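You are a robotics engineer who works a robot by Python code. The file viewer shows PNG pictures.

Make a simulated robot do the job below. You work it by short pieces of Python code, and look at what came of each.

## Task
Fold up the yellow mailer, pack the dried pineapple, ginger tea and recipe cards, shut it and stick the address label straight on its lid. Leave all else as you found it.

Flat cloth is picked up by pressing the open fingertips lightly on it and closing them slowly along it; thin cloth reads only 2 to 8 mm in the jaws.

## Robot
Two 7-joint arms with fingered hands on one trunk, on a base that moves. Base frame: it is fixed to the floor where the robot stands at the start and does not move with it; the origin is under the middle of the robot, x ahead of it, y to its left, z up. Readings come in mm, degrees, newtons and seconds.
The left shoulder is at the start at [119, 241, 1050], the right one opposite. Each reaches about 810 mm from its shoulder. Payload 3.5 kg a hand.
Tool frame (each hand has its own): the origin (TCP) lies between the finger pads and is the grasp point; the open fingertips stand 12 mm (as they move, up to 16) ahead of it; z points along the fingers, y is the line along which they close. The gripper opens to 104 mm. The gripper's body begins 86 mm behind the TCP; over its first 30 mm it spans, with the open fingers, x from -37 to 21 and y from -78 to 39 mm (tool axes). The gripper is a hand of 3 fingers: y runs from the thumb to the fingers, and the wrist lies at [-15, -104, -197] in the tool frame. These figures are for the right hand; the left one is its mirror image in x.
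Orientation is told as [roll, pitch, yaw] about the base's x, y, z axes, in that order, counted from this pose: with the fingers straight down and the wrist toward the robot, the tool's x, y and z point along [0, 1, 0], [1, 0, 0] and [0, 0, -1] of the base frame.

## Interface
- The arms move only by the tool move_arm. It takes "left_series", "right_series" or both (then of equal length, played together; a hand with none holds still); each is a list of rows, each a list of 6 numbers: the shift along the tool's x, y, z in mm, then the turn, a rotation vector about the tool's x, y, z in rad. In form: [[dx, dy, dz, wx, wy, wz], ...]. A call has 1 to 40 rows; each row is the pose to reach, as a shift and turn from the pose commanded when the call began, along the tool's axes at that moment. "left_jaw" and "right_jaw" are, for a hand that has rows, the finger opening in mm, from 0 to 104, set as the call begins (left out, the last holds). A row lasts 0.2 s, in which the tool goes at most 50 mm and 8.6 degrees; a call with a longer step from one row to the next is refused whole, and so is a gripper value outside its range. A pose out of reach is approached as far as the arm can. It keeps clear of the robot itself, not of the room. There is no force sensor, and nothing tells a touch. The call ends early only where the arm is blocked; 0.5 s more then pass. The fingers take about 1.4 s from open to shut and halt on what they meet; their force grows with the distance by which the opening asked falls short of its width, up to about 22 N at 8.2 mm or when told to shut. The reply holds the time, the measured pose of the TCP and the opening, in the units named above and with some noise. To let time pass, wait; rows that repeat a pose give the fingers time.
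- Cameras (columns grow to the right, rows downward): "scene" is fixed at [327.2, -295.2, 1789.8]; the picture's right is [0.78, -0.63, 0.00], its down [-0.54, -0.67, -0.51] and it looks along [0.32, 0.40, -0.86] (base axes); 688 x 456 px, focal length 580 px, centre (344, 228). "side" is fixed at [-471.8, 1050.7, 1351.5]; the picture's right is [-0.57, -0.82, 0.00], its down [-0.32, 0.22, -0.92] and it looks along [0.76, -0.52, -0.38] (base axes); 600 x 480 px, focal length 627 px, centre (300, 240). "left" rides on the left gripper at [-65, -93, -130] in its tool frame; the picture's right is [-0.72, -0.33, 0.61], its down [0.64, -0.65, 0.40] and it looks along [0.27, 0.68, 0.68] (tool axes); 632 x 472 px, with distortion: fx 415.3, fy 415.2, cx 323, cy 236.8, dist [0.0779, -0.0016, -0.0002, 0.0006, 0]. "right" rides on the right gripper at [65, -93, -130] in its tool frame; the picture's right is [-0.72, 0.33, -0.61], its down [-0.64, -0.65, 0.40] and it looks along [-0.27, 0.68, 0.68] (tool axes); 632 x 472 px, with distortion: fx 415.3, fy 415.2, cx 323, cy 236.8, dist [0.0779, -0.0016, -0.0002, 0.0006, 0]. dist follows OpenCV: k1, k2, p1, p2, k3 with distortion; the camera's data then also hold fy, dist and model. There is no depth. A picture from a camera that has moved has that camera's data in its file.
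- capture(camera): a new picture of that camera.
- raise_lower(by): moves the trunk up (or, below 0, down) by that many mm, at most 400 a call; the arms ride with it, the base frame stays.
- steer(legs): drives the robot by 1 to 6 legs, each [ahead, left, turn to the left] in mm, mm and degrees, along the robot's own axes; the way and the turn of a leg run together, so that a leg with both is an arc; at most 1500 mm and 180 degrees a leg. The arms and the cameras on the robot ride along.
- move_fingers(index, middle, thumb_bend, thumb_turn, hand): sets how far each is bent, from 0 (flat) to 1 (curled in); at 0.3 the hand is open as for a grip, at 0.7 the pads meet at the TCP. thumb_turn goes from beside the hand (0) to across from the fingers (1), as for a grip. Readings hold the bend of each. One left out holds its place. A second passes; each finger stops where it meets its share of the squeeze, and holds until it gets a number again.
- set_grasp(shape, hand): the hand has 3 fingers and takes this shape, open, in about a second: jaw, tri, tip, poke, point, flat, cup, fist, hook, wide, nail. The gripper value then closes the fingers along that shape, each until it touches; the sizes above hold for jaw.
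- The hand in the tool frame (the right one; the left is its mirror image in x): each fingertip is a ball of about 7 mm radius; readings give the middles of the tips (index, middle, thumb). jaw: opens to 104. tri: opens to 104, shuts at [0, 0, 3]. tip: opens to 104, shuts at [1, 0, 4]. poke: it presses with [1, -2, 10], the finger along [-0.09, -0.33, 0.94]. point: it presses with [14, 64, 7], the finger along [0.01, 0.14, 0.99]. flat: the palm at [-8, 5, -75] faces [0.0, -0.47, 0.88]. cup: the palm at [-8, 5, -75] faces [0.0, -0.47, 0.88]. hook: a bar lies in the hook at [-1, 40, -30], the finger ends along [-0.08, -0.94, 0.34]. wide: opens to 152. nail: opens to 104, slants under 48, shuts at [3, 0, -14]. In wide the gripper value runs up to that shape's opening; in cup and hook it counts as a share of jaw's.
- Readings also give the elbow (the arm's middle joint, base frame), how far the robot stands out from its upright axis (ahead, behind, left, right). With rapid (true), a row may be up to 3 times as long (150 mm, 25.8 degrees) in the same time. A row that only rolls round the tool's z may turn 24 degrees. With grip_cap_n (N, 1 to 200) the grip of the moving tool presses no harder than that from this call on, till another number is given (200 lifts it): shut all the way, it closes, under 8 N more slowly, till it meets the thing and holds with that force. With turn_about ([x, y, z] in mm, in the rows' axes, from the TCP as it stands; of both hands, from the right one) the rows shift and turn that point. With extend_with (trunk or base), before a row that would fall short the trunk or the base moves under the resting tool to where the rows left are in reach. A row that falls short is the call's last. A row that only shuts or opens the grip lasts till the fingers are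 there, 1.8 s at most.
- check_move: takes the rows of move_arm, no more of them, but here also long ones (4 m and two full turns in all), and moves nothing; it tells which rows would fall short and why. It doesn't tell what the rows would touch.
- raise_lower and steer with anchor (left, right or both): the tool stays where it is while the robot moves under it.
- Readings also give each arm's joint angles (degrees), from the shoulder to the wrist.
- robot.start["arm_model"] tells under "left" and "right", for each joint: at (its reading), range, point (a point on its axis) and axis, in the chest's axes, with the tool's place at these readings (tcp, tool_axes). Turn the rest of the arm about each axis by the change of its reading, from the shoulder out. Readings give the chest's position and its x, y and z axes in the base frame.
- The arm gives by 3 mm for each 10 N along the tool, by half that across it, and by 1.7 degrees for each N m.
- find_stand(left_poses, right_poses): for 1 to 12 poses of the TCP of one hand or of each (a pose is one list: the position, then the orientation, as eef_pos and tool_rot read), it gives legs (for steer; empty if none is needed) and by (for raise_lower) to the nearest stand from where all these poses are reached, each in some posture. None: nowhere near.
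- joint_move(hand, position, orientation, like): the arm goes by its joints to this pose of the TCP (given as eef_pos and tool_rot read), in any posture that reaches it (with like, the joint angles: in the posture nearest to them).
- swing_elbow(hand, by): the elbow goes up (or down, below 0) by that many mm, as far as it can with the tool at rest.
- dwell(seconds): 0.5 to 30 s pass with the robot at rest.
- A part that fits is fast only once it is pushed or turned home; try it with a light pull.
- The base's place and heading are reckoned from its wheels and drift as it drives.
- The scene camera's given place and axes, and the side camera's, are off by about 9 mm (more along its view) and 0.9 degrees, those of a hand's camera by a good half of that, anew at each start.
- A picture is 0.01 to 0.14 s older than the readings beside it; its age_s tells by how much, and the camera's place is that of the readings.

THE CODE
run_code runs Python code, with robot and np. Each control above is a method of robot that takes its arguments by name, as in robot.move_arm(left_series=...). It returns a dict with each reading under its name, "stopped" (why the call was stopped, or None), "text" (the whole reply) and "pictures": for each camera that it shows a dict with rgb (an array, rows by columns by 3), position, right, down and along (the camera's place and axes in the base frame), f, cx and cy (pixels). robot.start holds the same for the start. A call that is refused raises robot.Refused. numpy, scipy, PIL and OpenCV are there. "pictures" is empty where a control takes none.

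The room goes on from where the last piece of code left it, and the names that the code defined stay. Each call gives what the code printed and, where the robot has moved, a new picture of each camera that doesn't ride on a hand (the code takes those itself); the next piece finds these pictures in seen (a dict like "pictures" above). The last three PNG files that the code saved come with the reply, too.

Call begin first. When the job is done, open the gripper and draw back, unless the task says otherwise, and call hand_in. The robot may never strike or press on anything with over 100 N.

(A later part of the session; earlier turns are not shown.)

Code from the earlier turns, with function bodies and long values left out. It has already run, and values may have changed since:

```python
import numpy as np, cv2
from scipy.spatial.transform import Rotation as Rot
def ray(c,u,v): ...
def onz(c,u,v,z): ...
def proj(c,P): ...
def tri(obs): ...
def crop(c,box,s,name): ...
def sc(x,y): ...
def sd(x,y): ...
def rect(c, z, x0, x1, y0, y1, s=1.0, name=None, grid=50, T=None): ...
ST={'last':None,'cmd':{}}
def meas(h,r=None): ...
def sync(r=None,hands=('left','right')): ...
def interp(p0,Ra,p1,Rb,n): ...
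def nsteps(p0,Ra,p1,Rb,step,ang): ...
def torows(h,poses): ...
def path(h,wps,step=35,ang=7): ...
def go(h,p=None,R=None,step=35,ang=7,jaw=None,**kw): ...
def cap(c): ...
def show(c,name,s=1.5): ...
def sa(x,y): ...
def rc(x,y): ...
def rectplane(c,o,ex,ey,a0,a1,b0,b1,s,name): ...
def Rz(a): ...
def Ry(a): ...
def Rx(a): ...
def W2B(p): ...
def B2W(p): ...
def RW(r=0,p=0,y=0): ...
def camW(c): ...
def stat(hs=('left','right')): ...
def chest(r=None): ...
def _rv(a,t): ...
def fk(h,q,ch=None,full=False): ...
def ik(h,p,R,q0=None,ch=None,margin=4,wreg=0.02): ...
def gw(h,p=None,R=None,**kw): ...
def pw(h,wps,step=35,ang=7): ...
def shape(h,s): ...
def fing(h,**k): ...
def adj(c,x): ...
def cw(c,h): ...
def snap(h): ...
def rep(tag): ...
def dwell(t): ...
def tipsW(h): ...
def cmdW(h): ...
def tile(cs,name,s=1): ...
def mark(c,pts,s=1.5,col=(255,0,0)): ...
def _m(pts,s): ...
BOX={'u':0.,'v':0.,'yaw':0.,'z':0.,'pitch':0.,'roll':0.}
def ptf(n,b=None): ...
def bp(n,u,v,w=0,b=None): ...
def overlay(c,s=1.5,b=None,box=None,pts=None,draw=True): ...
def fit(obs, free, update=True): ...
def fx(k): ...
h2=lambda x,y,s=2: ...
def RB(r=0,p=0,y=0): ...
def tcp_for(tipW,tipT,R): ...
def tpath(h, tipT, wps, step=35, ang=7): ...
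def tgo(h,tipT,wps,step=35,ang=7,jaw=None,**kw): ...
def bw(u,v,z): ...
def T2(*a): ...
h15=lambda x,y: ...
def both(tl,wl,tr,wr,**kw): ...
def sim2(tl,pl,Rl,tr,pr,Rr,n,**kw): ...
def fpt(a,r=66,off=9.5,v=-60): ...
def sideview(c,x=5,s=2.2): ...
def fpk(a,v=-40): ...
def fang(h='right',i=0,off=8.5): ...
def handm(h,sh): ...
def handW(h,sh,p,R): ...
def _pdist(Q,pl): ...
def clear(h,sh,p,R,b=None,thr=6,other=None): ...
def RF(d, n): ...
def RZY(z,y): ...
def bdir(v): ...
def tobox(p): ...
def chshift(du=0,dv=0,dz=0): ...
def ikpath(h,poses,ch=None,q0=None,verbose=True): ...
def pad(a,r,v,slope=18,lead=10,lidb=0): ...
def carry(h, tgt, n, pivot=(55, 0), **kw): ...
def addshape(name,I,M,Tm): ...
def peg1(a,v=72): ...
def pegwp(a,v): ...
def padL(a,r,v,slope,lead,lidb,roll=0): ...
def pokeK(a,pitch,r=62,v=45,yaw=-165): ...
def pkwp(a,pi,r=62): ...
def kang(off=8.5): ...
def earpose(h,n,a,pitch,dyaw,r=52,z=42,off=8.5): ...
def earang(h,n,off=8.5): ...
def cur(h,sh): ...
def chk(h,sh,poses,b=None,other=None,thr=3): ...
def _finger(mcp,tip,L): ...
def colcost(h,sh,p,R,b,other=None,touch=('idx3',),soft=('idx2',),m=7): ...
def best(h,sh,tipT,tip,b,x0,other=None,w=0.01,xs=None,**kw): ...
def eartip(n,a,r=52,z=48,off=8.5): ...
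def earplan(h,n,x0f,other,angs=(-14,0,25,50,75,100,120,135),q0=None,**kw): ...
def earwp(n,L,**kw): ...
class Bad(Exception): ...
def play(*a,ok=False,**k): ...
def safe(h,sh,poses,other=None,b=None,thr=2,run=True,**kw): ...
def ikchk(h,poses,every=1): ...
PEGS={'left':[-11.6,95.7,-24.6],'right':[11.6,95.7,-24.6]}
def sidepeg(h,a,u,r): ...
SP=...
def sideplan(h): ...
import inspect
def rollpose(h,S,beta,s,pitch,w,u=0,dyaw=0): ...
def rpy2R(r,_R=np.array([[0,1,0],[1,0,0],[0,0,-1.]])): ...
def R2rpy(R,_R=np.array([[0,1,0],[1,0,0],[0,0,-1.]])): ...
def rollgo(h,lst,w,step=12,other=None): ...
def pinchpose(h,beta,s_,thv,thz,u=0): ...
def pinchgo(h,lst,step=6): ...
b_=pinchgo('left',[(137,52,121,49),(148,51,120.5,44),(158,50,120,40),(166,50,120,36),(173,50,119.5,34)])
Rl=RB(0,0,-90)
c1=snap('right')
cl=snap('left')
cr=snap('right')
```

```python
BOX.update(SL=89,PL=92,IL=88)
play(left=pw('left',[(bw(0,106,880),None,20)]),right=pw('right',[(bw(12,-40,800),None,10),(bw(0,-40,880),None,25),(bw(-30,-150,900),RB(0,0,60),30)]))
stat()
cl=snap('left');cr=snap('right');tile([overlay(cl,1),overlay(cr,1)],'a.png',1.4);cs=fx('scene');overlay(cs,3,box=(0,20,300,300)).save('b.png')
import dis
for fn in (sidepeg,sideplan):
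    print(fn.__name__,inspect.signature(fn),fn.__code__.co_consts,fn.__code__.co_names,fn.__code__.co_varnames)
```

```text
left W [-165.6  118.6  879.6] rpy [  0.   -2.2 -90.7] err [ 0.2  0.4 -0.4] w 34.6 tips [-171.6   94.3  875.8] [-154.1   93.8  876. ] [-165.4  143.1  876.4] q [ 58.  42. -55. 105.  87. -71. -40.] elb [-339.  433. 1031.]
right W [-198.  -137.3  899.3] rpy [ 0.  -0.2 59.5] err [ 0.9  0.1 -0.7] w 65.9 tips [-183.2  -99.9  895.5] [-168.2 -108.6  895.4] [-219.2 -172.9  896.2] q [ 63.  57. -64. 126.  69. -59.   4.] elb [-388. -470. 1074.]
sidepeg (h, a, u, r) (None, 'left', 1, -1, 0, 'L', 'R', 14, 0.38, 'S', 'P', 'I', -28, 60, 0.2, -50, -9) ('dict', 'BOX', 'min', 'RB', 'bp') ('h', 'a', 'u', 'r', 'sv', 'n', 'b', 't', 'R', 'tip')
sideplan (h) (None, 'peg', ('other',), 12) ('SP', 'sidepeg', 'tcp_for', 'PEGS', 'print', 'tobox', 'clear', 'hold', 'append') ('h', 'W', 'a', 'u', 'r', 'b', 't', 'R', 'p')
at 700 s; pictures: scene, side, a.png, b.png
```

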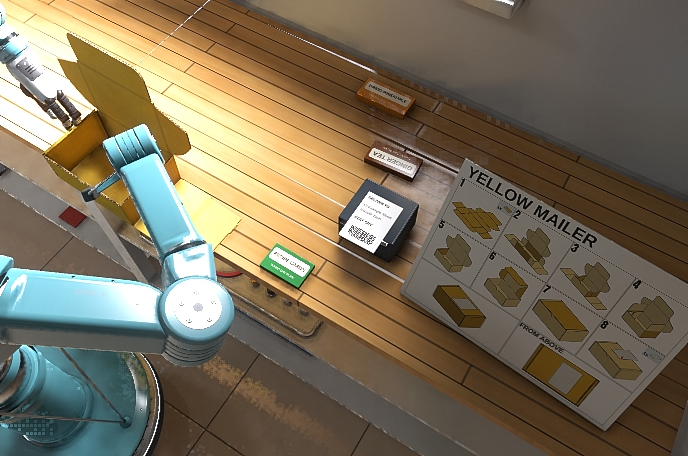

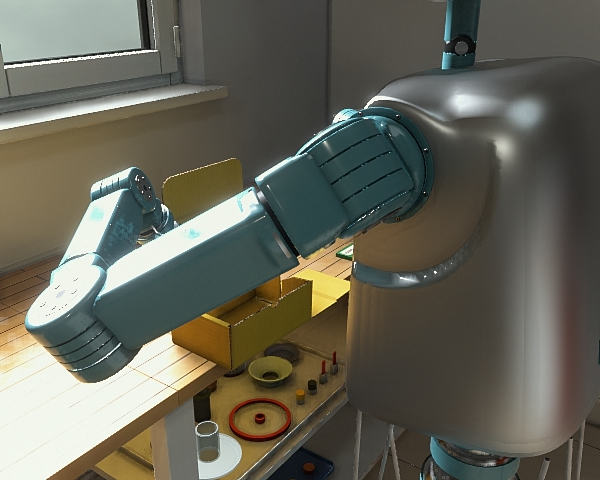

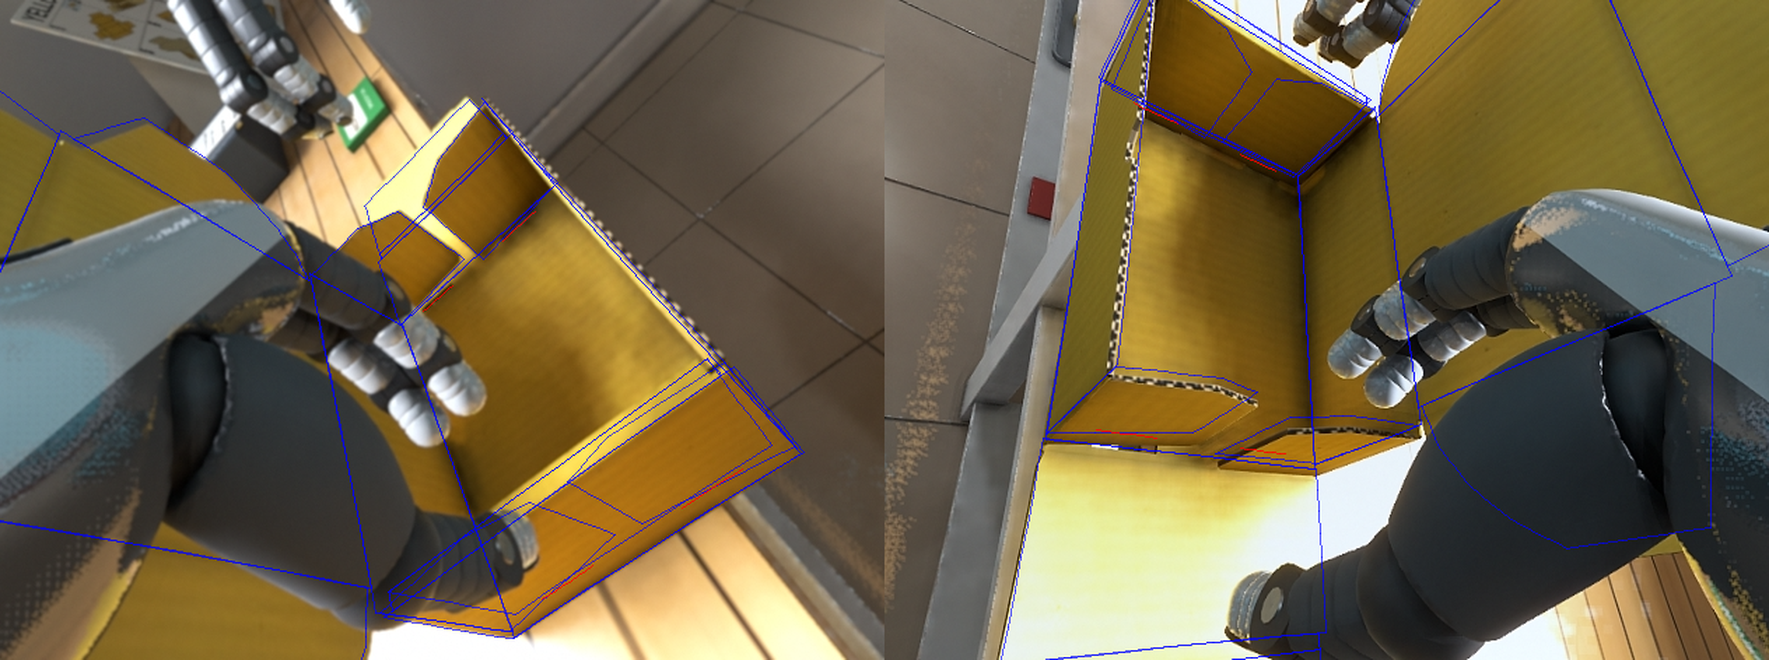

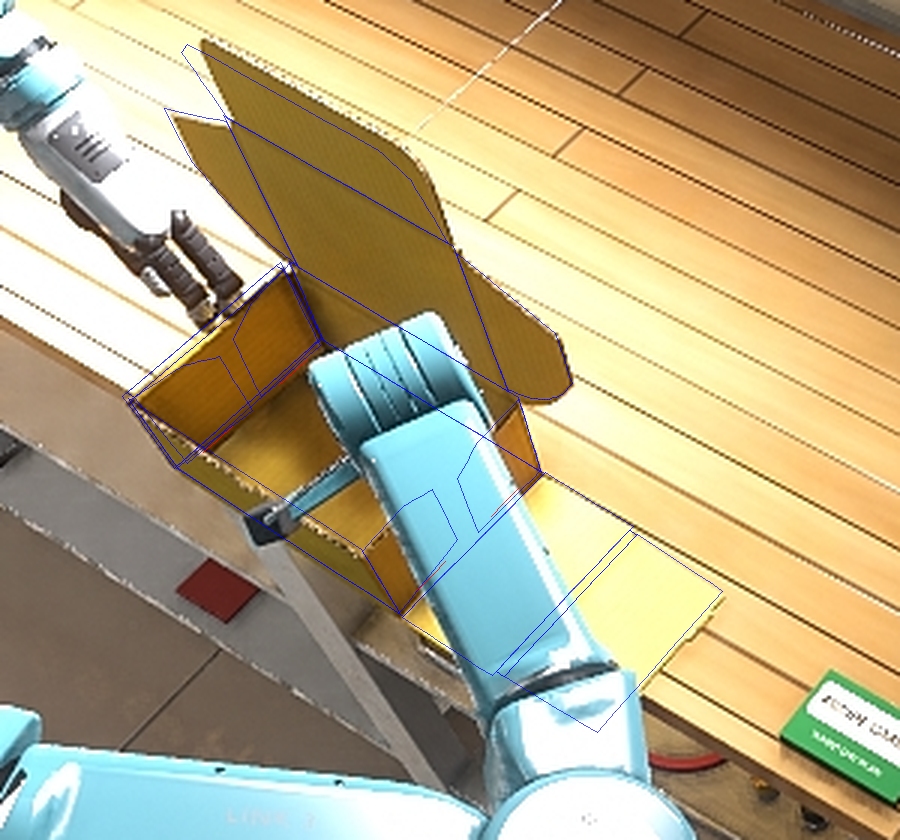

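```python
def hl(x,y): return (x/1.4,y/1.4)
def hr(x,y): return ((x-885)/1.4,y/1.4)
fit([(cr,('B',-71,-110.5),hr(1044,445)),(cr,('B',71,-110.5),hr(1318,476)),(cr,('F',-152,-108),hr(1111,376)),(cr,('K',152,-108),hr(1420,432)),(cr,('FR',-134,-174),hr(1257,403)),(cr,('KR',134,-174),hr(1288,431)),
(cl,('B',-71,110.5),hl(800,452)),(cl,('B',71,110.5),hl(513,636)),(cl,('SL',-72,192),hl(727,374)),(cl,('SL',72,192),hl(378,612)),(cs,('T',291,95),(231/3,20+118/3))],['u','v','yaw','F','K','SL','FR','KR','Ld'])
hold=(66,W2B(bw(12,40,770.5)),RB(0,0,-75))
print(clear('left',*hold,thr=8))
print(SP)
Wp=sideplan('right')
```

```text
{'u': -166.6, 'v': 9.6, 'yaw': -1.2, 'F': 88.9, 'K': 87.6, 'SL': 88.1, 'FR': 94.8, 'KR': 85.4, 'Ld': 1.0} res [ 0.4 -0.3 -1.8 -0.4  0.9 -4.8  0.3 -0.5  0.2 -0.  -0.1  0.  -4.1 -0.1
 -2.6 -2.4  0.6 -4.   2.   2.5  0.4  0.6]
{'B': ('mid3', -4), 'table': ('mid3', -2)}
[(0, -52, 250), (5, -48, 248), (10, -40, 245), (20, -32, 240), (30, -28, 236), (45, -25, 232), (60, -25, 230), (75, -25, 228), (85, -25, 226), (90, -25, 226)]
0 [ -52. -250.   -9.] {'IR': ('idx2', -7)}
5 [ -48.  -248.4    6.5] {'IR': ('idx2', -5)}
10 [ -40.  -244.1   21.2] {'IR': ('idx1', -2)}
20 [ -32.  -232.    47.4] {'IR': ('idx3', 1)}
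30 [ -28.  -215.9   69.4] {'IR': ('idx3', 1)}
45 [ -25.  -190.    92.6] {'IR': ('idx3', 1)}
60 [ -25.  -163.3  108. ] {'IR': ('idx3', 1)}
75 [ -25. -134.  116.] {'IR': ('idx3', 1)}
85 [ -25.  -114.2  116.5] {'IR': ('idx3', 1)}
90 [ -25.  -104.1  116.4] {'IR': ('idx3', 1)}
at 700 s; pictures: none, as the robot has not moved
```

```python
b0,t0,Rp=sidepeg('right',0,-52,250)
safe('right',66,pw('right',[(bw(-120,-300,900),Rp)]))
play(left=pw('left',[(bw(12,60,885),RB(0,0,-75))]),lj=66)
safe('left',66,pw('left',[(bw(12,40,860),None),(bw(12,40,782),None,20),(bw(12,40,770.5),None,6)]))
hold=cur('left',66)
shape('right','point');dwell(2.5);fing('right',index=0);dwell(3.5)
stat();print(ST['last']['right_fingertips'],PEGS['right'])
tp=tpath('right',PEGS['right'],[(bw(-90,-300,850),Rp),(bw(-90,-295,745),None,25),(bw(-53,-252,745),None,15)])
chk('right','peg',tp,None,hold,4);print(ikchk('right',tp), [B2W(p).round() for p,R in tp[-4:]])
cr=snap('right');tile([overlay(snap('left'),1),overlay(cr,1)],'a.png',1.4)
```

```text
6 {'B': ('mid3', -4), 'table': ('mid3', -2)}
left W [-154.    48.6  774.5] rpy [  0.    0.  -76.5] err [-0.3 -0.8  4. ] w 65.3 tips [-150.4    9.   771.4] [-133.5   12.1  770.4] [-163.7   86.9  771.7] q [ 51.  29. -63.  95.  64. -58. -24.] elb [-336.  372.  980.]
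right W [-292.4 -287.1  901.9] rpy [ -0.1 -27.7  49.1] err [0.3 0.8 1.9] w 51.4 tips [-254.8 -223.8  968. ] [-307.6 -319.1  948.7] [-296.8 -264.7  939.3] q [  86.  109. -116.  131.  165.  -20. -109.] elb [-621. -518. 1176.]
[[12.9, 94.9, -24.9], [-9.6, -8.5, -57.3], [17.9, 29.8, -26.6]] [11.6, 95.7, -24.6]
  11 {'IR': ('idx2', 4)}
  12 {'IR': ('idx2', 0)}
right hand would fall short: row 3, 4, 5, 6, 7, 8, 9, 10, 11, 12, 13 (row 3: joint 3, 5 at its end (1 is at the shoulder); short by 23.0 mm and 0.0 degrees; another posture of the arm reaches the last pose; with extend_with the robot looks for a place from which the rows are in reach)
right fingertips at the last pose, as now bent (base frame): [[432.0, 306.0, 746.0], [411.0, 199.0, 726.0], [404.0, 253.0, 717.0]]
99 [array([-292., -335.,  678.]), array([-283., -325.,  678.]), array([-274., -314.,  678.]), array([-264., -304.,  678.])]
at 714 s; pictures: scene, side, a.png
```

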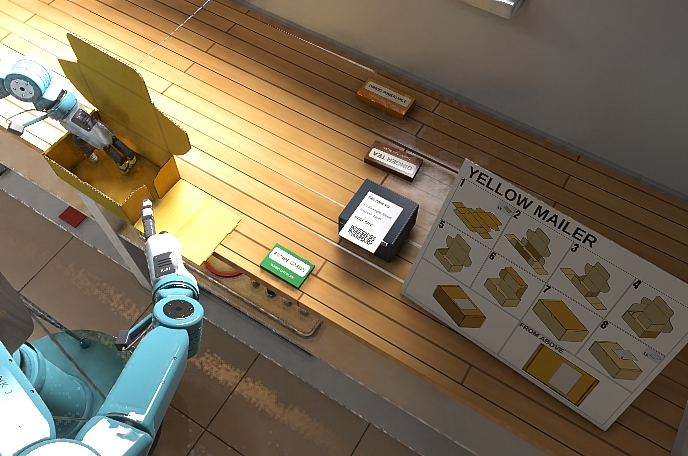

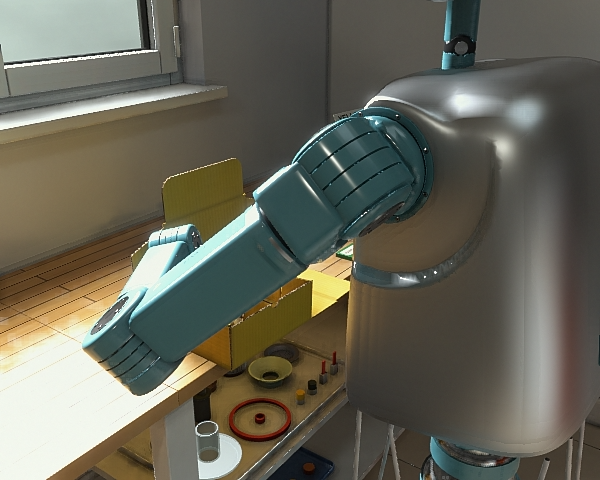

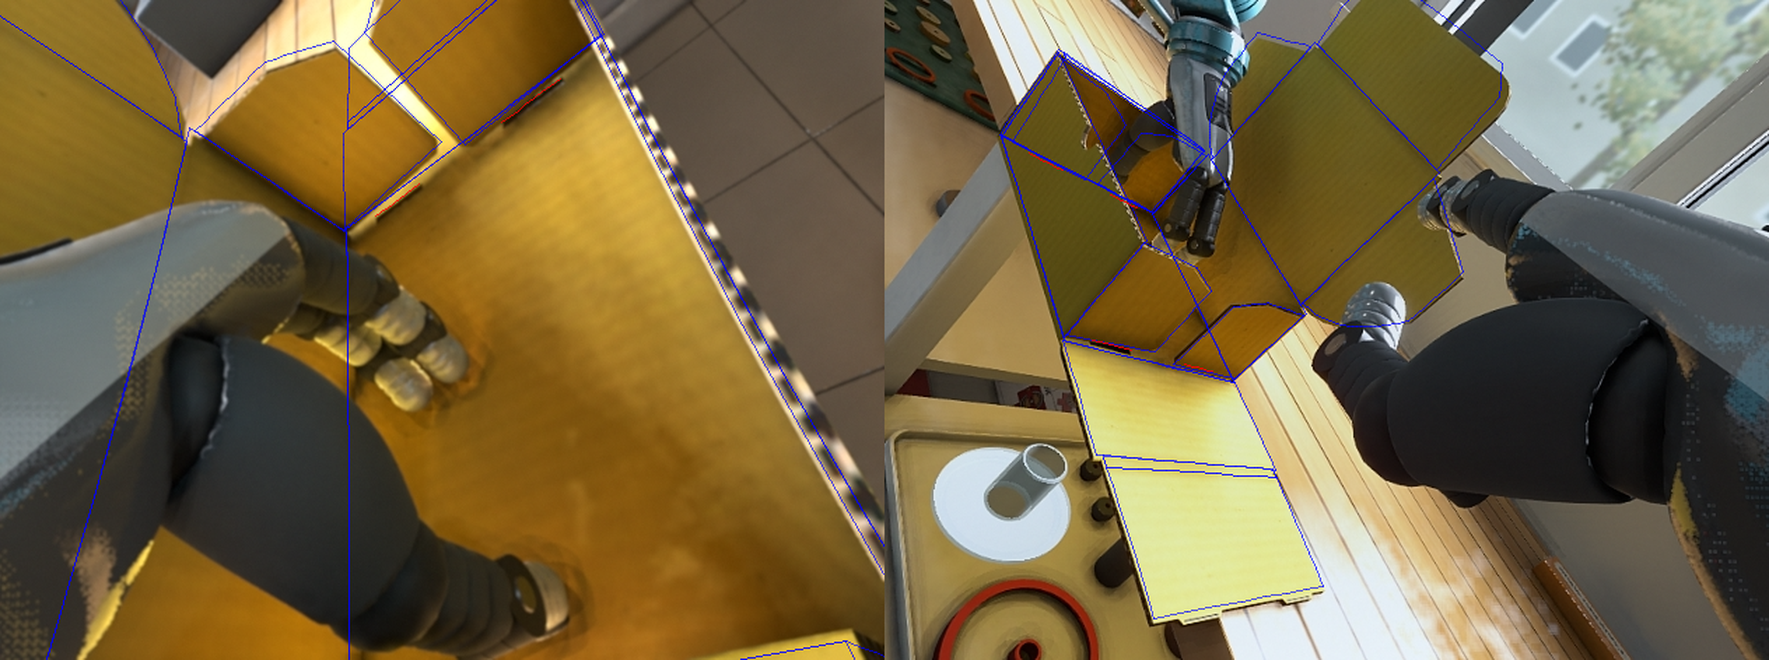

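```python
gw('right',cmdW('right')+[0,-30,-50])
r=robot.swing_elbow(hand='right',by=-200);ST['last']=r;print(r['stopped']);stat(['right'])
tp=tpath('right',PEGS['right'],[(bw(-90,-300,850),Rp),(bw(-90,-295,745),None,25),(bw(-53,-252,745),None,15)])
print(ikchk('right',tp))
```

```text
None
right W [-292.5 -316.9  851.7] rpy [ -0.2 -27.7  49.1] err [0.2 1.  1.7] w 51.4 tips [-254.9 -253.6  917.8] [-307.8 -348.8  898.5] [-296.9 -294.5  889. ] q [ 118.  113. -146.  120.  149.  -30. -102.] elb [-637. -510. 1115.]
right hand would fall short: row 1, 2, 3, 4, 5, 6, 7, 8, 9, 10, 11, 12 (row 1: joint 3, 5 at its end (1 is at the shoulder); short by 6.0 mm and 0.0 degrees; another posture of the arm reaches the last pose; with extend_with the robot looks for a place from which the rows are in reach)
right fingertips at the last pose, as now bent (base frame): [[432.0, 306.0, 746.0], [411.0, 199.0, 726.0], [404.0, 253.0, 717.0]]
99
at 715 s; pictures: scene, side
```

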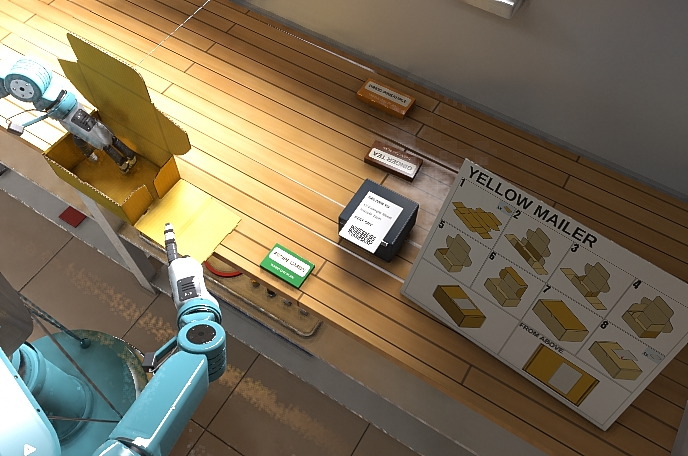

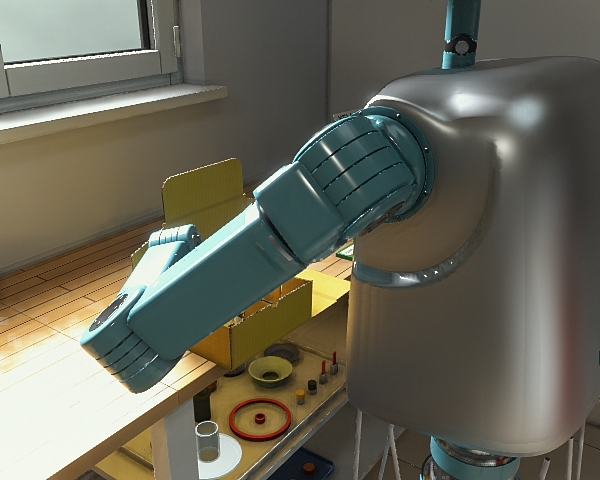

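```python
qn=np.array(ST['last']['right_joint angles'])
pT=W2B([-300,-380,860])
for seed in ([-30,70,10,120,120,-25,-80],[0,60,-24,125,60,-35,-10],[-10,50,0,120,90,-20,-50]):
    q,e=ik('right',pT,Rp,np.array(seed,float));print(q.round(),round(e,1))
    print([tuple(B2W(fk('right',qn+(q-qn)*t)[0]).round().astype(int).tolist()) for t in np.linspace(0,1,7)])
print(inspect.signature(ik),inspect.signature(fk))
```

```text
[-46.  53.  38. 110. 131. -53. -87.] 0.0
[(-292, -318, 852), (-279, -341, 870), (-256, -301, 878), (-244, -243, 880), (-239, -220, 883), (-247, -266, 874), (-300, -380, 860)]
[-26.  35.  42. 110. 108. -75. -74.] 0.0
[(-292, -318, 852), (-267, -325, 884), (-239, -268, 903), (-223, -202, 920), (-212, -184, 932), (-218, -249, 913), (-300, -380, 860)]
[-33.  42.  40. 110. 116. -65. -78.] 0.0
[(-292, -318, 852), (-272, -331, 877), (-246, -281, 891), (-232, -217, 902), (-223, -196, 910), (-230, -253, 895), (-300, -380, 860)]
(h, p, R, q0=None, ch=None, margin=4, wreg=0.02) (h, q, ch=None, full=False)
at 715 s; pictures: none, as the robot has not moved
```

```python
def jmove(h,pW,R,like=None):
    a=dict(hand=h,position=[float(x) for x in W2B(pW)],orientation=[float(x) for x in R2rpy(R)])
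    if like is not None: a['like']=[float(x) for x in like]
    r=robot.joint_move(**a);ST['last']=r;ST['cmd'][h]=(W2B(pW),R);print('jmove',r['stopped']);stat([h]);return r
jmove('right',[-300,-390,865],Rp,[-40,55,30,110,125,-50,-85])
tp=tpath('right',PEGS['right'],[(bw(-92,-300,850),Rp),(bw(-92,-295,742),None,25),(bw(-53,-252,742),None,15)])
chk('right','peg',tp,None,hold,4);print(ikchk('right',tp));stat(['left'])
```

```text
jmove None
right W [-301.1 -390.6  864.6] rpy [  0.  -27.9  48.7] err [-1.1 -0.6 -0.4] w 51.4 tips [-263.1 -327.9  931. ] [-316.5 -422.8  911.3] [-305.3 -368.4  902.1] q [-40.  48.  40. 108. 124. -60. -83.] elb [-674. -457. 1034.]
  11 {'IR': ('idx2', 3)}
0
left W [-153.4   48.6  776.7] rpy [  0.3  -0.2 -76.6] err [ 0.4 -0.8  6.2] w 68.8 tips [-149.9    7.9  772.8] [-132.9   12.   772.8] [-163.8   88.3  773.6] q [ 52.  29. -64.  95.  64. -57. -24.] elb [-334.  374.  981.]
at 721 s; pictures: scene, side
```

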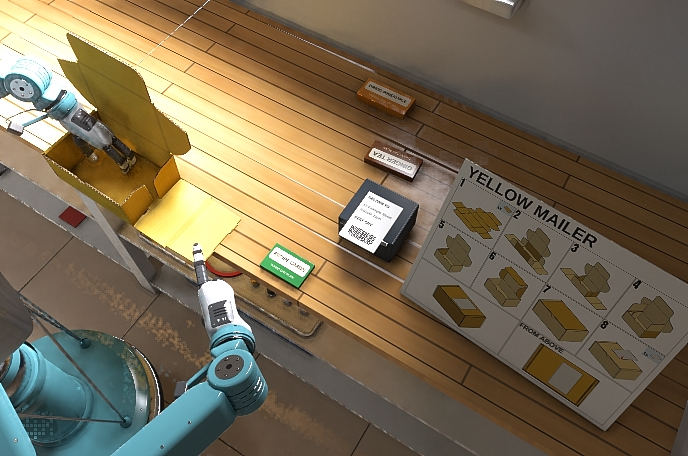

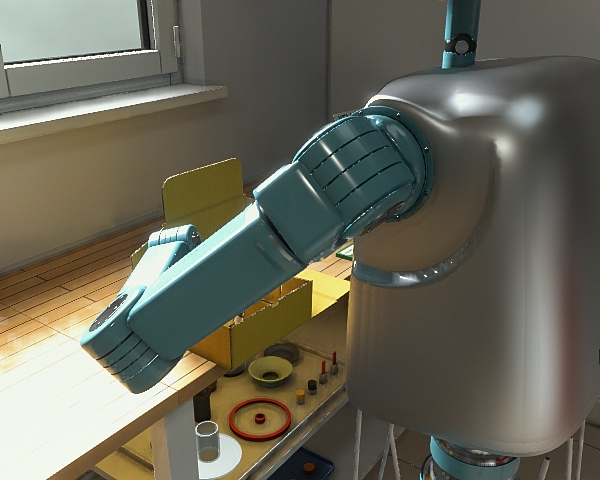

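```python
def resync(h,n=4):
    ps=[];Rs=[]
    for i in range(n):
        dwell(.5);p,R=meas(h);ps.append(p);Rs.append(R)
    p=np.mean(ps,0);R=Rot.from_matrix(np.array(Rs)).mean().as_matrix()
    print('resync',h,(p-ST['cmd'][h][0]).round(1),np.degrees(Rot.from_matrix(R@ST['cmd'][h][1].T).as_rotvec()).round(1));ST['cmd'][h]=(p,R)
gw('left',cmdW('left')+[0,0,10],jaw=66);resync('left',3)
gw('left',bw(12,40,770.5),RB(0,0,-75),step=6);hold=cur('left',66)
tp=tpath('right',PEGS['right'],[(bw(-92,-300,850),Rp),(bw(-92,-295,742),None,25),(bw(-53,-252,742),None,15)])
safe('right','peg',tp,hold);stat();print(tobox(tipsW('right')[0]))
cr=snap('right');tile([overlay(snap('left'),1),overlay(cr,1)],'a.png',1.4)
```

```text
resync left [-1.1 -0.5 -1.2] [-0.1  0.1 -0.3]
left W [-152.9   48.8  775.8] rpy [  0.1  -0.5 -76.1] err [ 0.9 -0.5  5.3] w 64.4 tips [-149.1    8.1  772.1] [-132.1   12.4  772.1] [-163.1   88.3  771. ] q [ 52.  29. -64.  95.  64. -56. -24.] elb [-333.  375.  982.]
right W [-264.2 -304.2  675.3] rpy [ -0.1 -27.9  48.7] err [-0.1 -0.4 -0.1] w 51.4 tips [-226.2 -241.4  741.7] [-279.7 -336.2  722. ] [-268.5 -281.9  712.7] q [ -14.   34.    5.   84.  113.  -52. -102.] elb [-615. -394.  936.]
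[ -54.5 -252.1  -20. ]
at 727 s; pictures: scene, side, a.png
```

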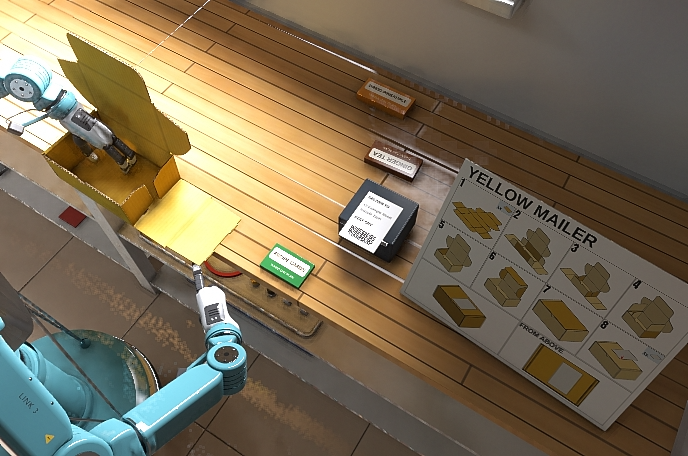

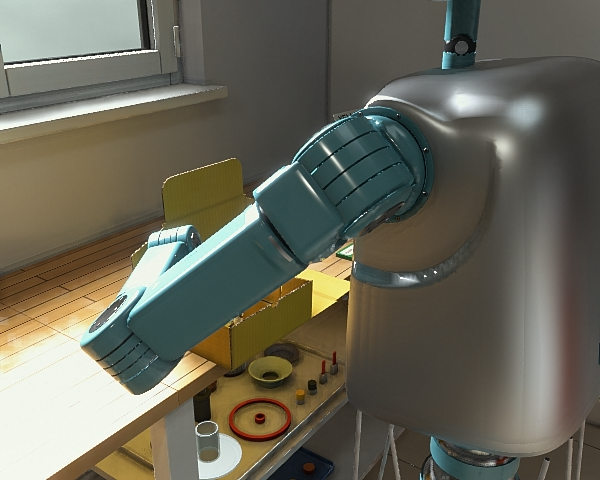

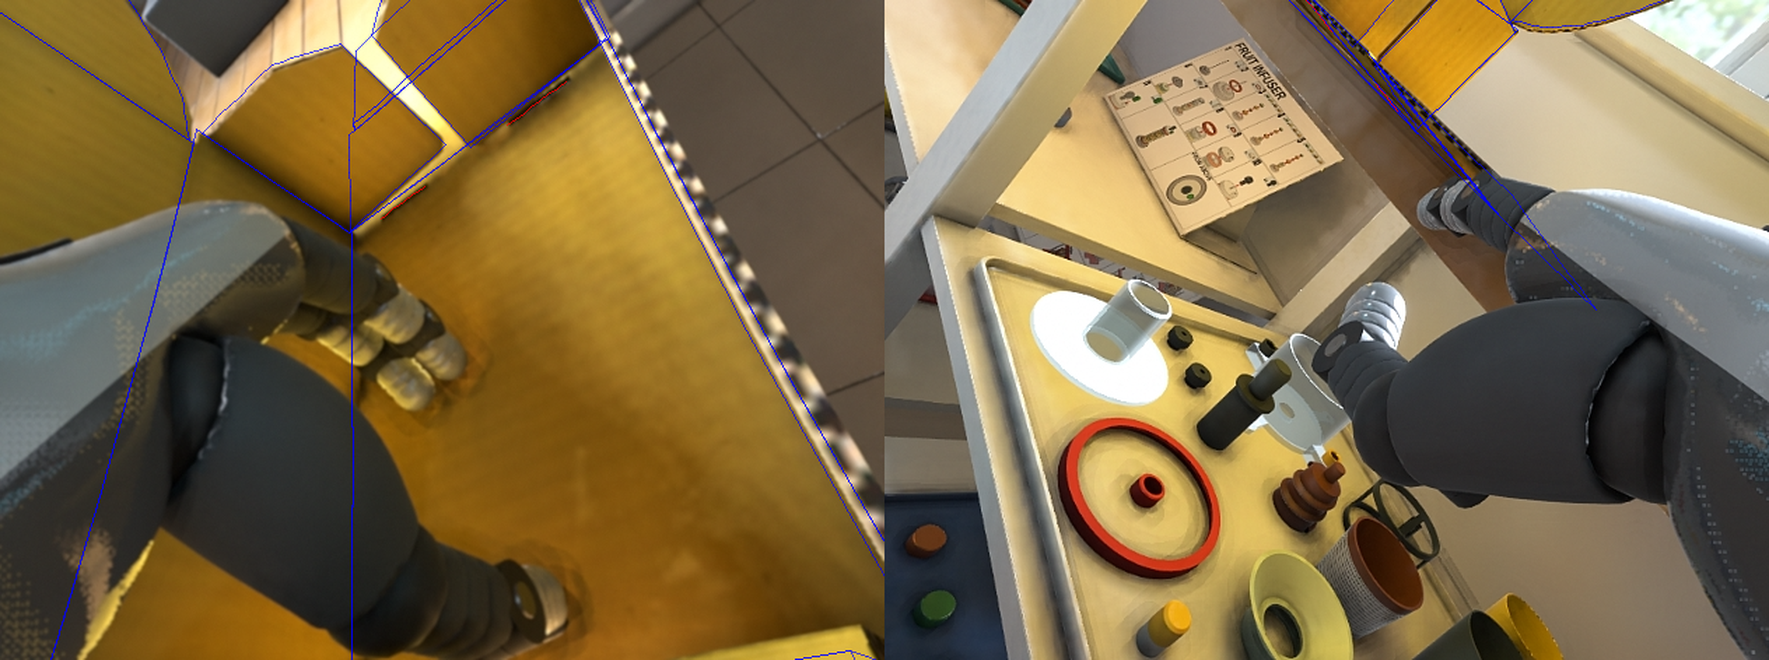

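```python
wp=[(bw(-53,-252,772),None,8)]
for a,u_,r_ in SP[2:]:
    b,t,R=sidepeg('right',a,u_,r_);wp.append((t,R,14))
tp=tpath('right',PEGS['right'],wp[:5],ang=4)
assert ikchk('right',tp)==0
play(right=tp);c1=snap('right');print(tobox(tipsW('right')[0]))
tp=tpath('right',PEGS['right'],wp[5:],ang=4)
assert ikchk('right',tp)==0
play(right=tp);stat();print(tobox(tipsW('right')[0]))
cr=snap('right');cl=snap('left');tile([overlay(cl,1,b),overlay(cr,1,b),c1],'a.png',1.4)
```

```text
[ -21.6 -194.5   85.4]
left W [-151.9   47.5  774.5] rpy [  0.1  -0.4 -76. ] err [ 1.8 -1.9  4. ] w 68.1 tips [-148.1    6.8  770.8] [-131.1   11.1  770.7] [-161.1   86.9  770.7] q [ 52.  29. -64.  95.  64. -57. -23.] elb [-336.  374.  982.]
right W [-241.7 -164.9  827.7] rpy [  0.3 -16.4  49. ] err [-0.6  0.9 -0.3] w 57.6 tips [-186.1  -94.9  886.4] [-250.1 -189.7  880.2] [-241.2 -137.3  861.7] q [ -4.  47. -13. 132.  55. -47. -17.] elb [-565. -441.  964.]
[ -17.4 -104.9  124.7]
at 733 s; pictures: scene, side, a.png
```

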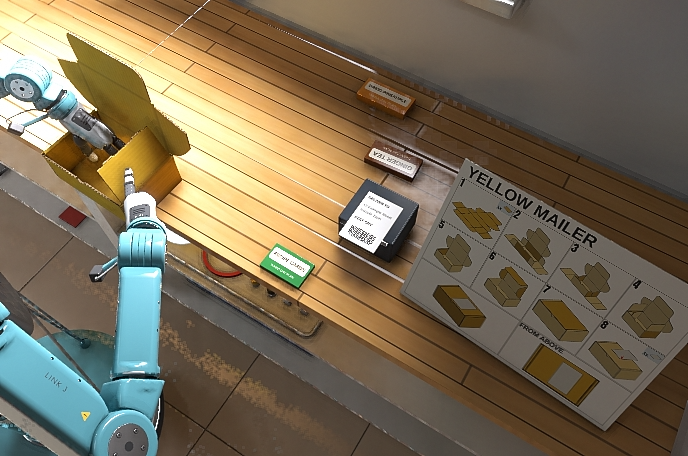

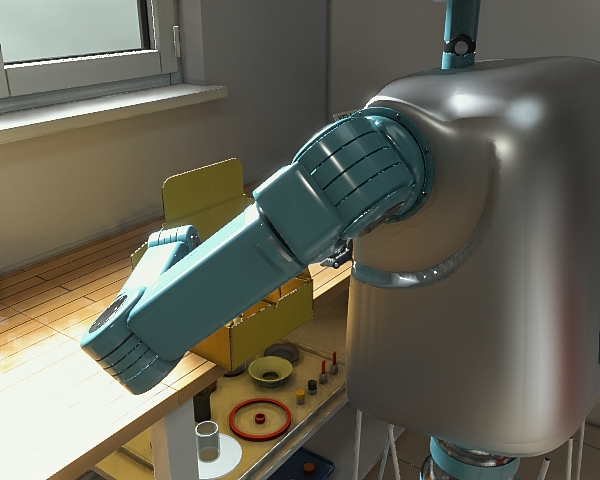

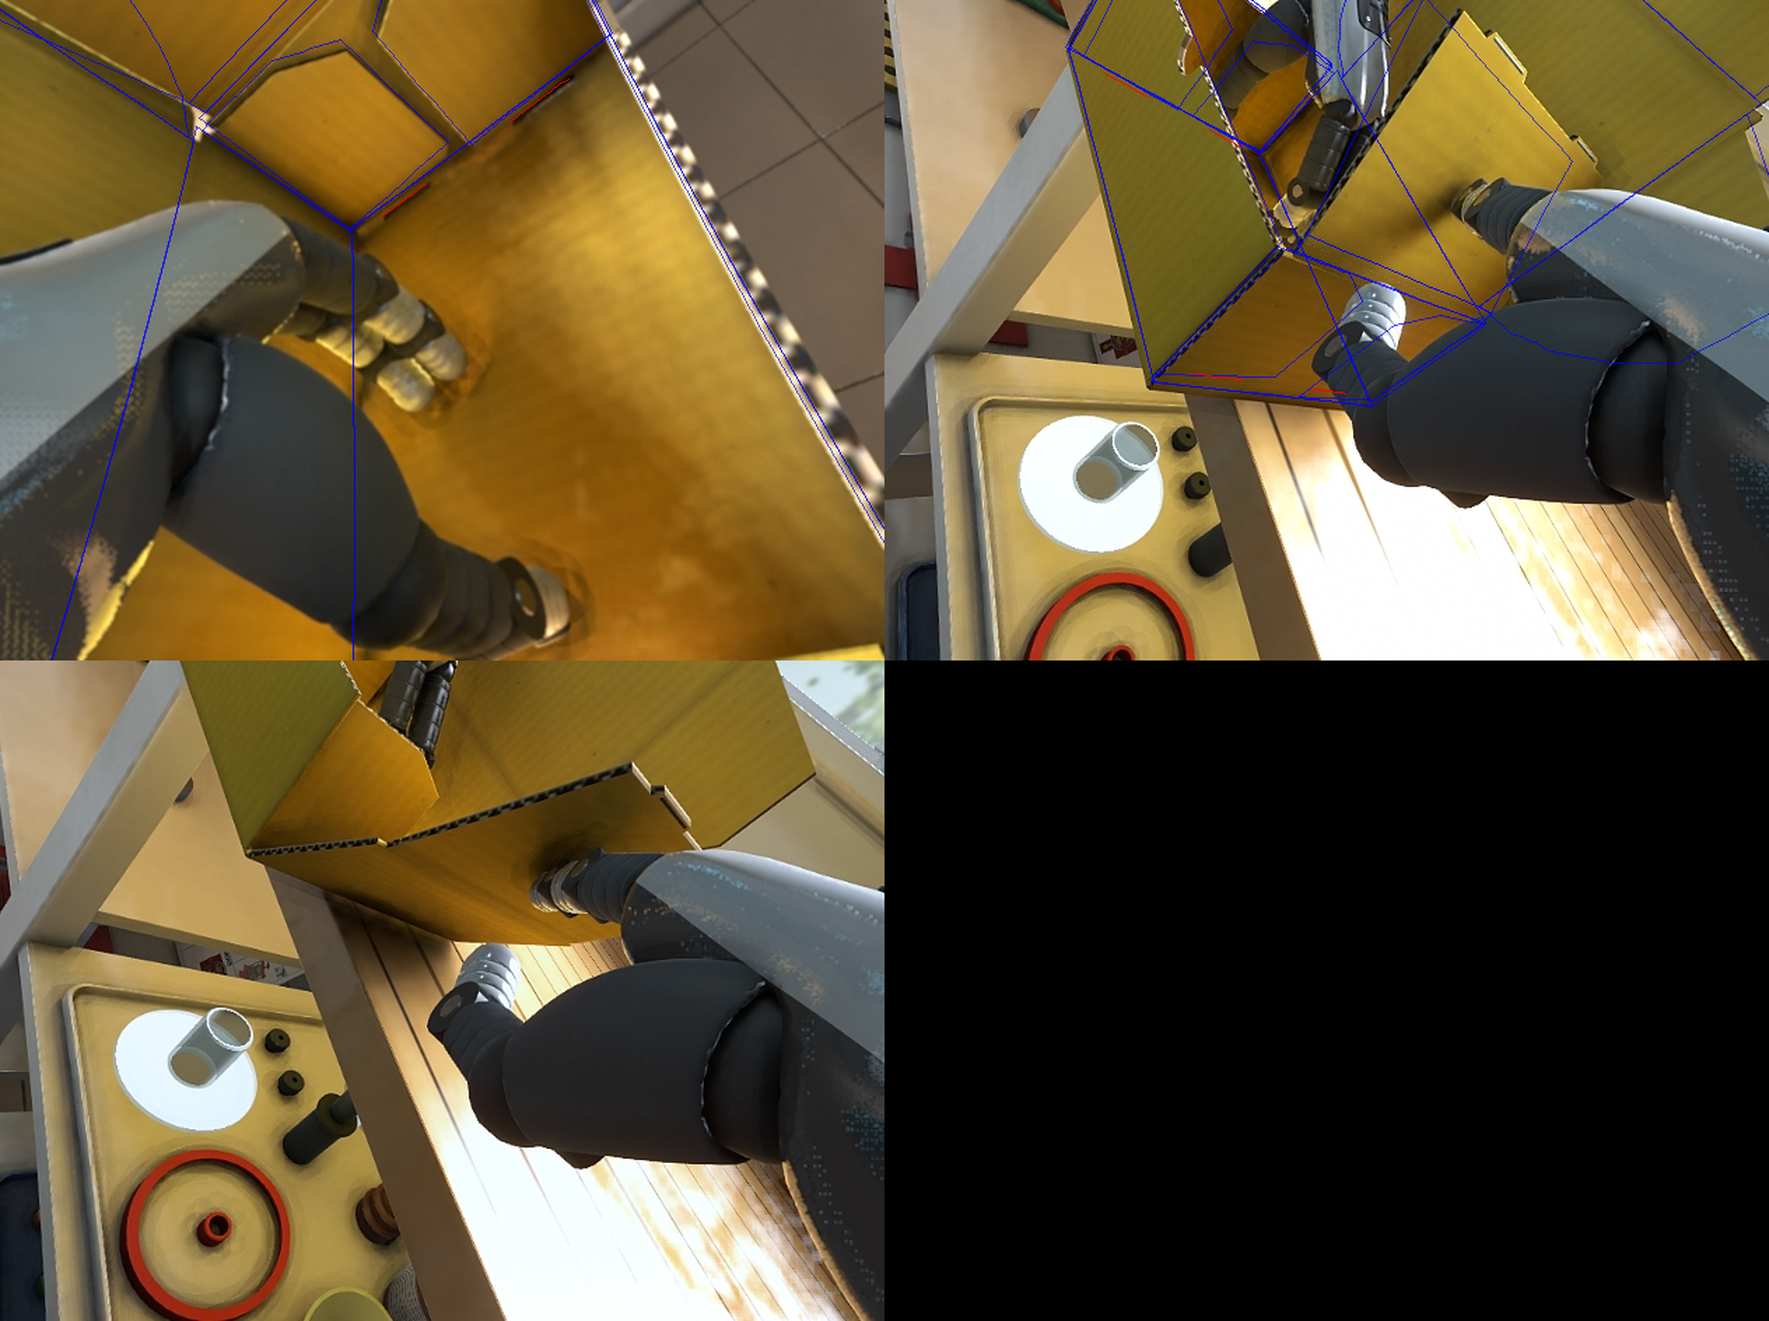

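```python
tp=tpath('right',PEGS['right'],[(bw(-22,-135,885),None,15),(bw(-24,-175,868),None,15),(bw(-26,-215,848),None,15),(bw(-30,-270,850),None,25)])
safe('right','peg',tp,hold)
BOX.update(SR=56,PR=0,IR=4)
safe('right','peg',pw('right',[(bw(-50,-345,840),None),(bw(-15,-310,860),RB(0,-45,80))]),hold)
shape('right','jaw');dwell(2.5)
stat()
cr=snap('right');cl=snap('left');tile([overlay(cl,1),overlay(cr,1)],'a.png',1.4)
for S,be,s_,pi,dy in [(42,0,58,-48,10),(56,4,58,-48,8),(72,5,58,-48,4),(90,15,56,-48,0),(90,40,55,-48,0),(90,65,55,-42,0)]:
    b,p,R=rollpose('right',S,be,s_,pi,72,dyaw=dy);print(clear('right',72,p,R,b,3,hold),B2W(p+R@[-15,-104,-197]).round())
```

```text
left W [-152.5   47.7  774.3] rpy [  0.1  -0.5 -76. ] err [ 1.2 -1.7  3.8] w 67.4 tips [-148.6    7.   770.6] [-131.7   11.3  770.6] [-163.    87.3  771.1] q [ 52.  29. -64.  95.  64. -57. -23.] elb [-333.  375.  982.]
right W [-188.6 -299.5  859.2] rpy [ -0.1 -45.1  78.8] err [-0.7  0.6 -0.8] w 100.9 tips [-186.  -255.9  899.4] [-169.7 -257.7  898.4] [-197.2 -339.2  815.4] q [ 19.  46.  -5.  72. 128. -88. -95.] elb [-481. -442.  972.]
{'IR': ('idx2', -8)} [-207. -459.  880.]
{'IR': ('mid2', -9)} [-198. -431.  908.]
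{'IR': ('mid2', -5)} [-180. -395.  927.]
{'IR': ('mid3', -1)} [-161. -339.  933.]
{'IR': ('mid3', -1)} [-161. -316.  923.]
{'IR': ('mid3', -1)} [-160. -293.  932.]
at 742 s; pictures: scene, side, a.png
```

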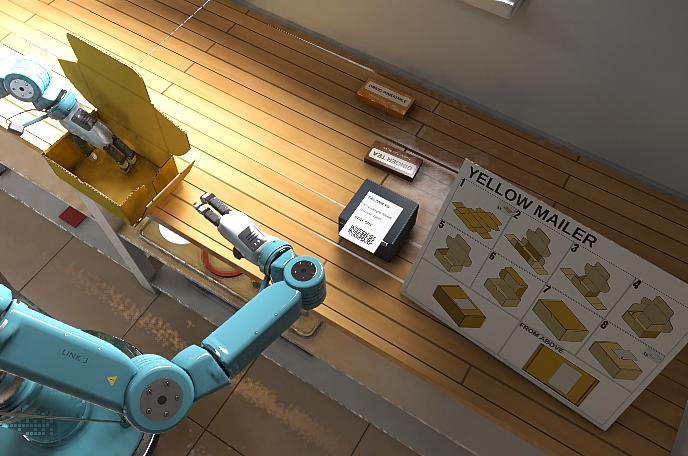

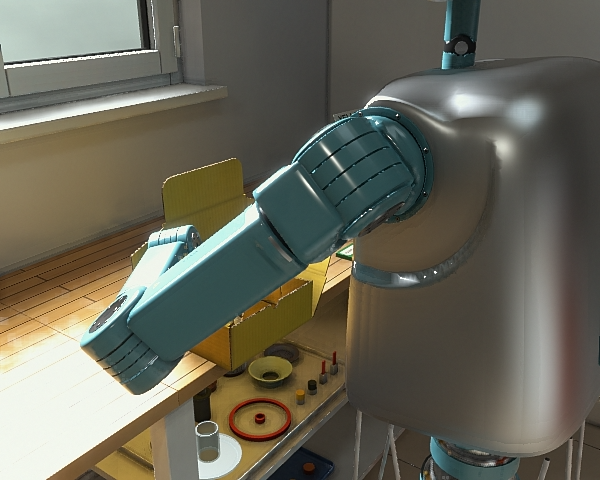

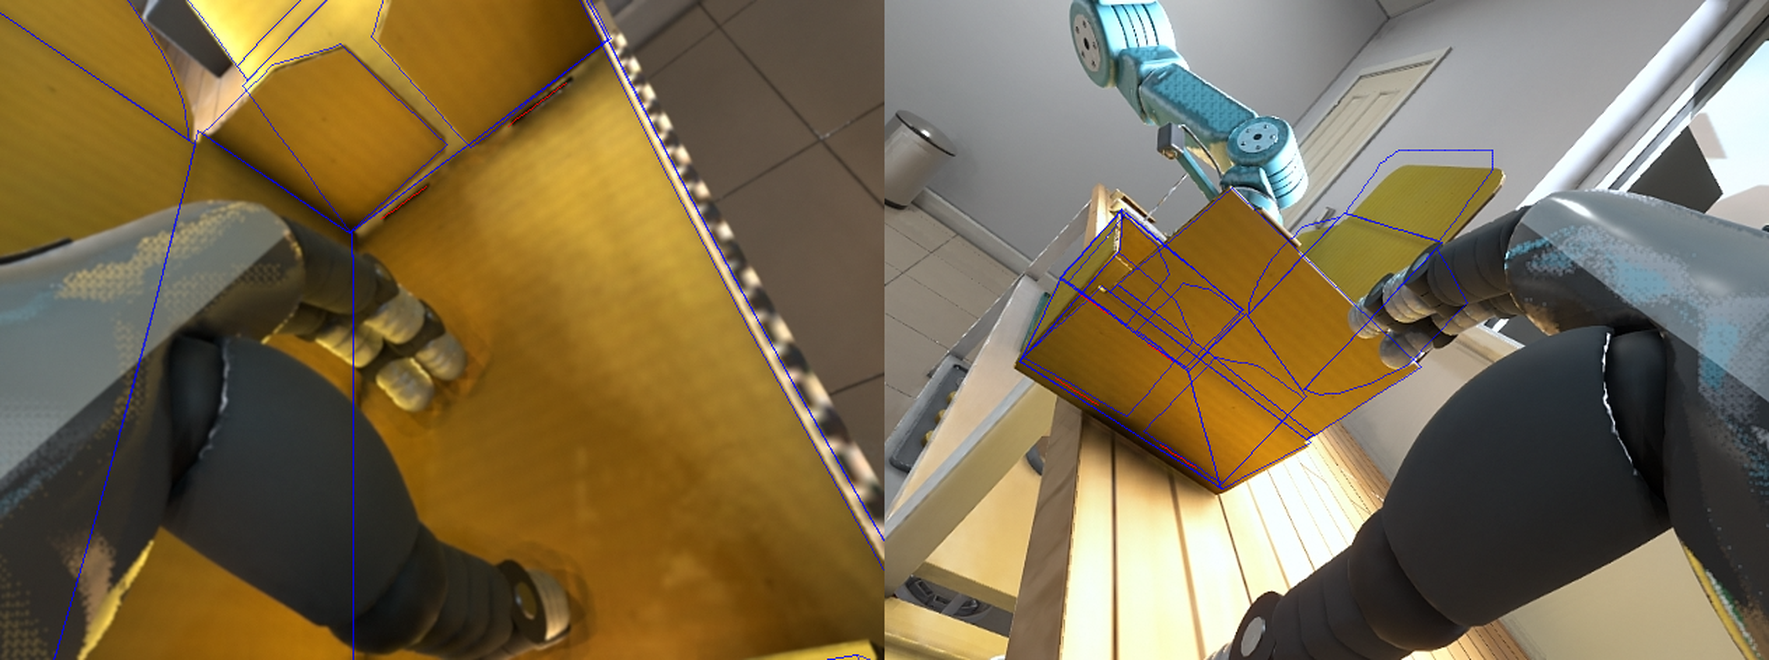

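```python
b_=rollgo('right',[(42,0,58,-48,10),(56,4,58,-48,8),(72,5,58,-48,4),(90,15,56,-48,0),(90,40,55,-48,0),(90,65,55,-42,0)],72)
c1=snap('right');t_=tobox(tipsW('right')[2]);print(t_)
b_=pinchgo('right',[(80,55,123,60),(95,55,122,58),(110,54,122,56),(125,53,122,53)])
stat()
cl=snap('left');cr=snap('right');tile([overlay(cl,1,b_),overlay(cr,1,b_)],'a.png',1.4)
```

```text
[  -4.2 -124.2   62. ]
(80, 55, 123, 60) w 71.5  [array([ -7., -51., 104.]), array([ 10., -50., 106.]), array([  -1., -126.,   59.])]
(95, 55, 122, 58) w 67.8  [array([ -6., -46.,  89.]), array([ 11., -46.,  90.]), array([  -0., -124.,   57.])]
(110, 54, 122, 56) w 62.5  [array([ -9., -48.,  75.]), array([  9., -50.,  73.]), array([  -2., -126.,   55.])]
(125, 53, 122, 53) w 56.0  [array([ -7., -54.,  61.]), array([ 10., -53.,  62.]), array([  -1., -123.,   55.])]
left W [-152.3   48.3  774.1] rpy [  0.   -0.1 -76. ] err [ 1.5 -1.   3.6] w 67.1 tips [-148.4    7.7  770.2] [-131.5   12.   770.1] [-162.1   87.8  771.3] q [ 52.  29. -64.  95.  64. -57. -23.] elb [-333.  375.  981.]
right W [-169.8  -79.3  823.1] rpy [-0.2 -6.8 88.9] err [0.1 0.1 1.4] w 55.0 tips [-175.1  -44.1  822.9] [-157.5  -43.8  823.8] [-169.9 -113.   816.3] q [ 44.  32. -44.  99.  79. -72. -49.] elb [-379. -374.  968.]
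at 751 s; pictures: scene, side, a.png
```

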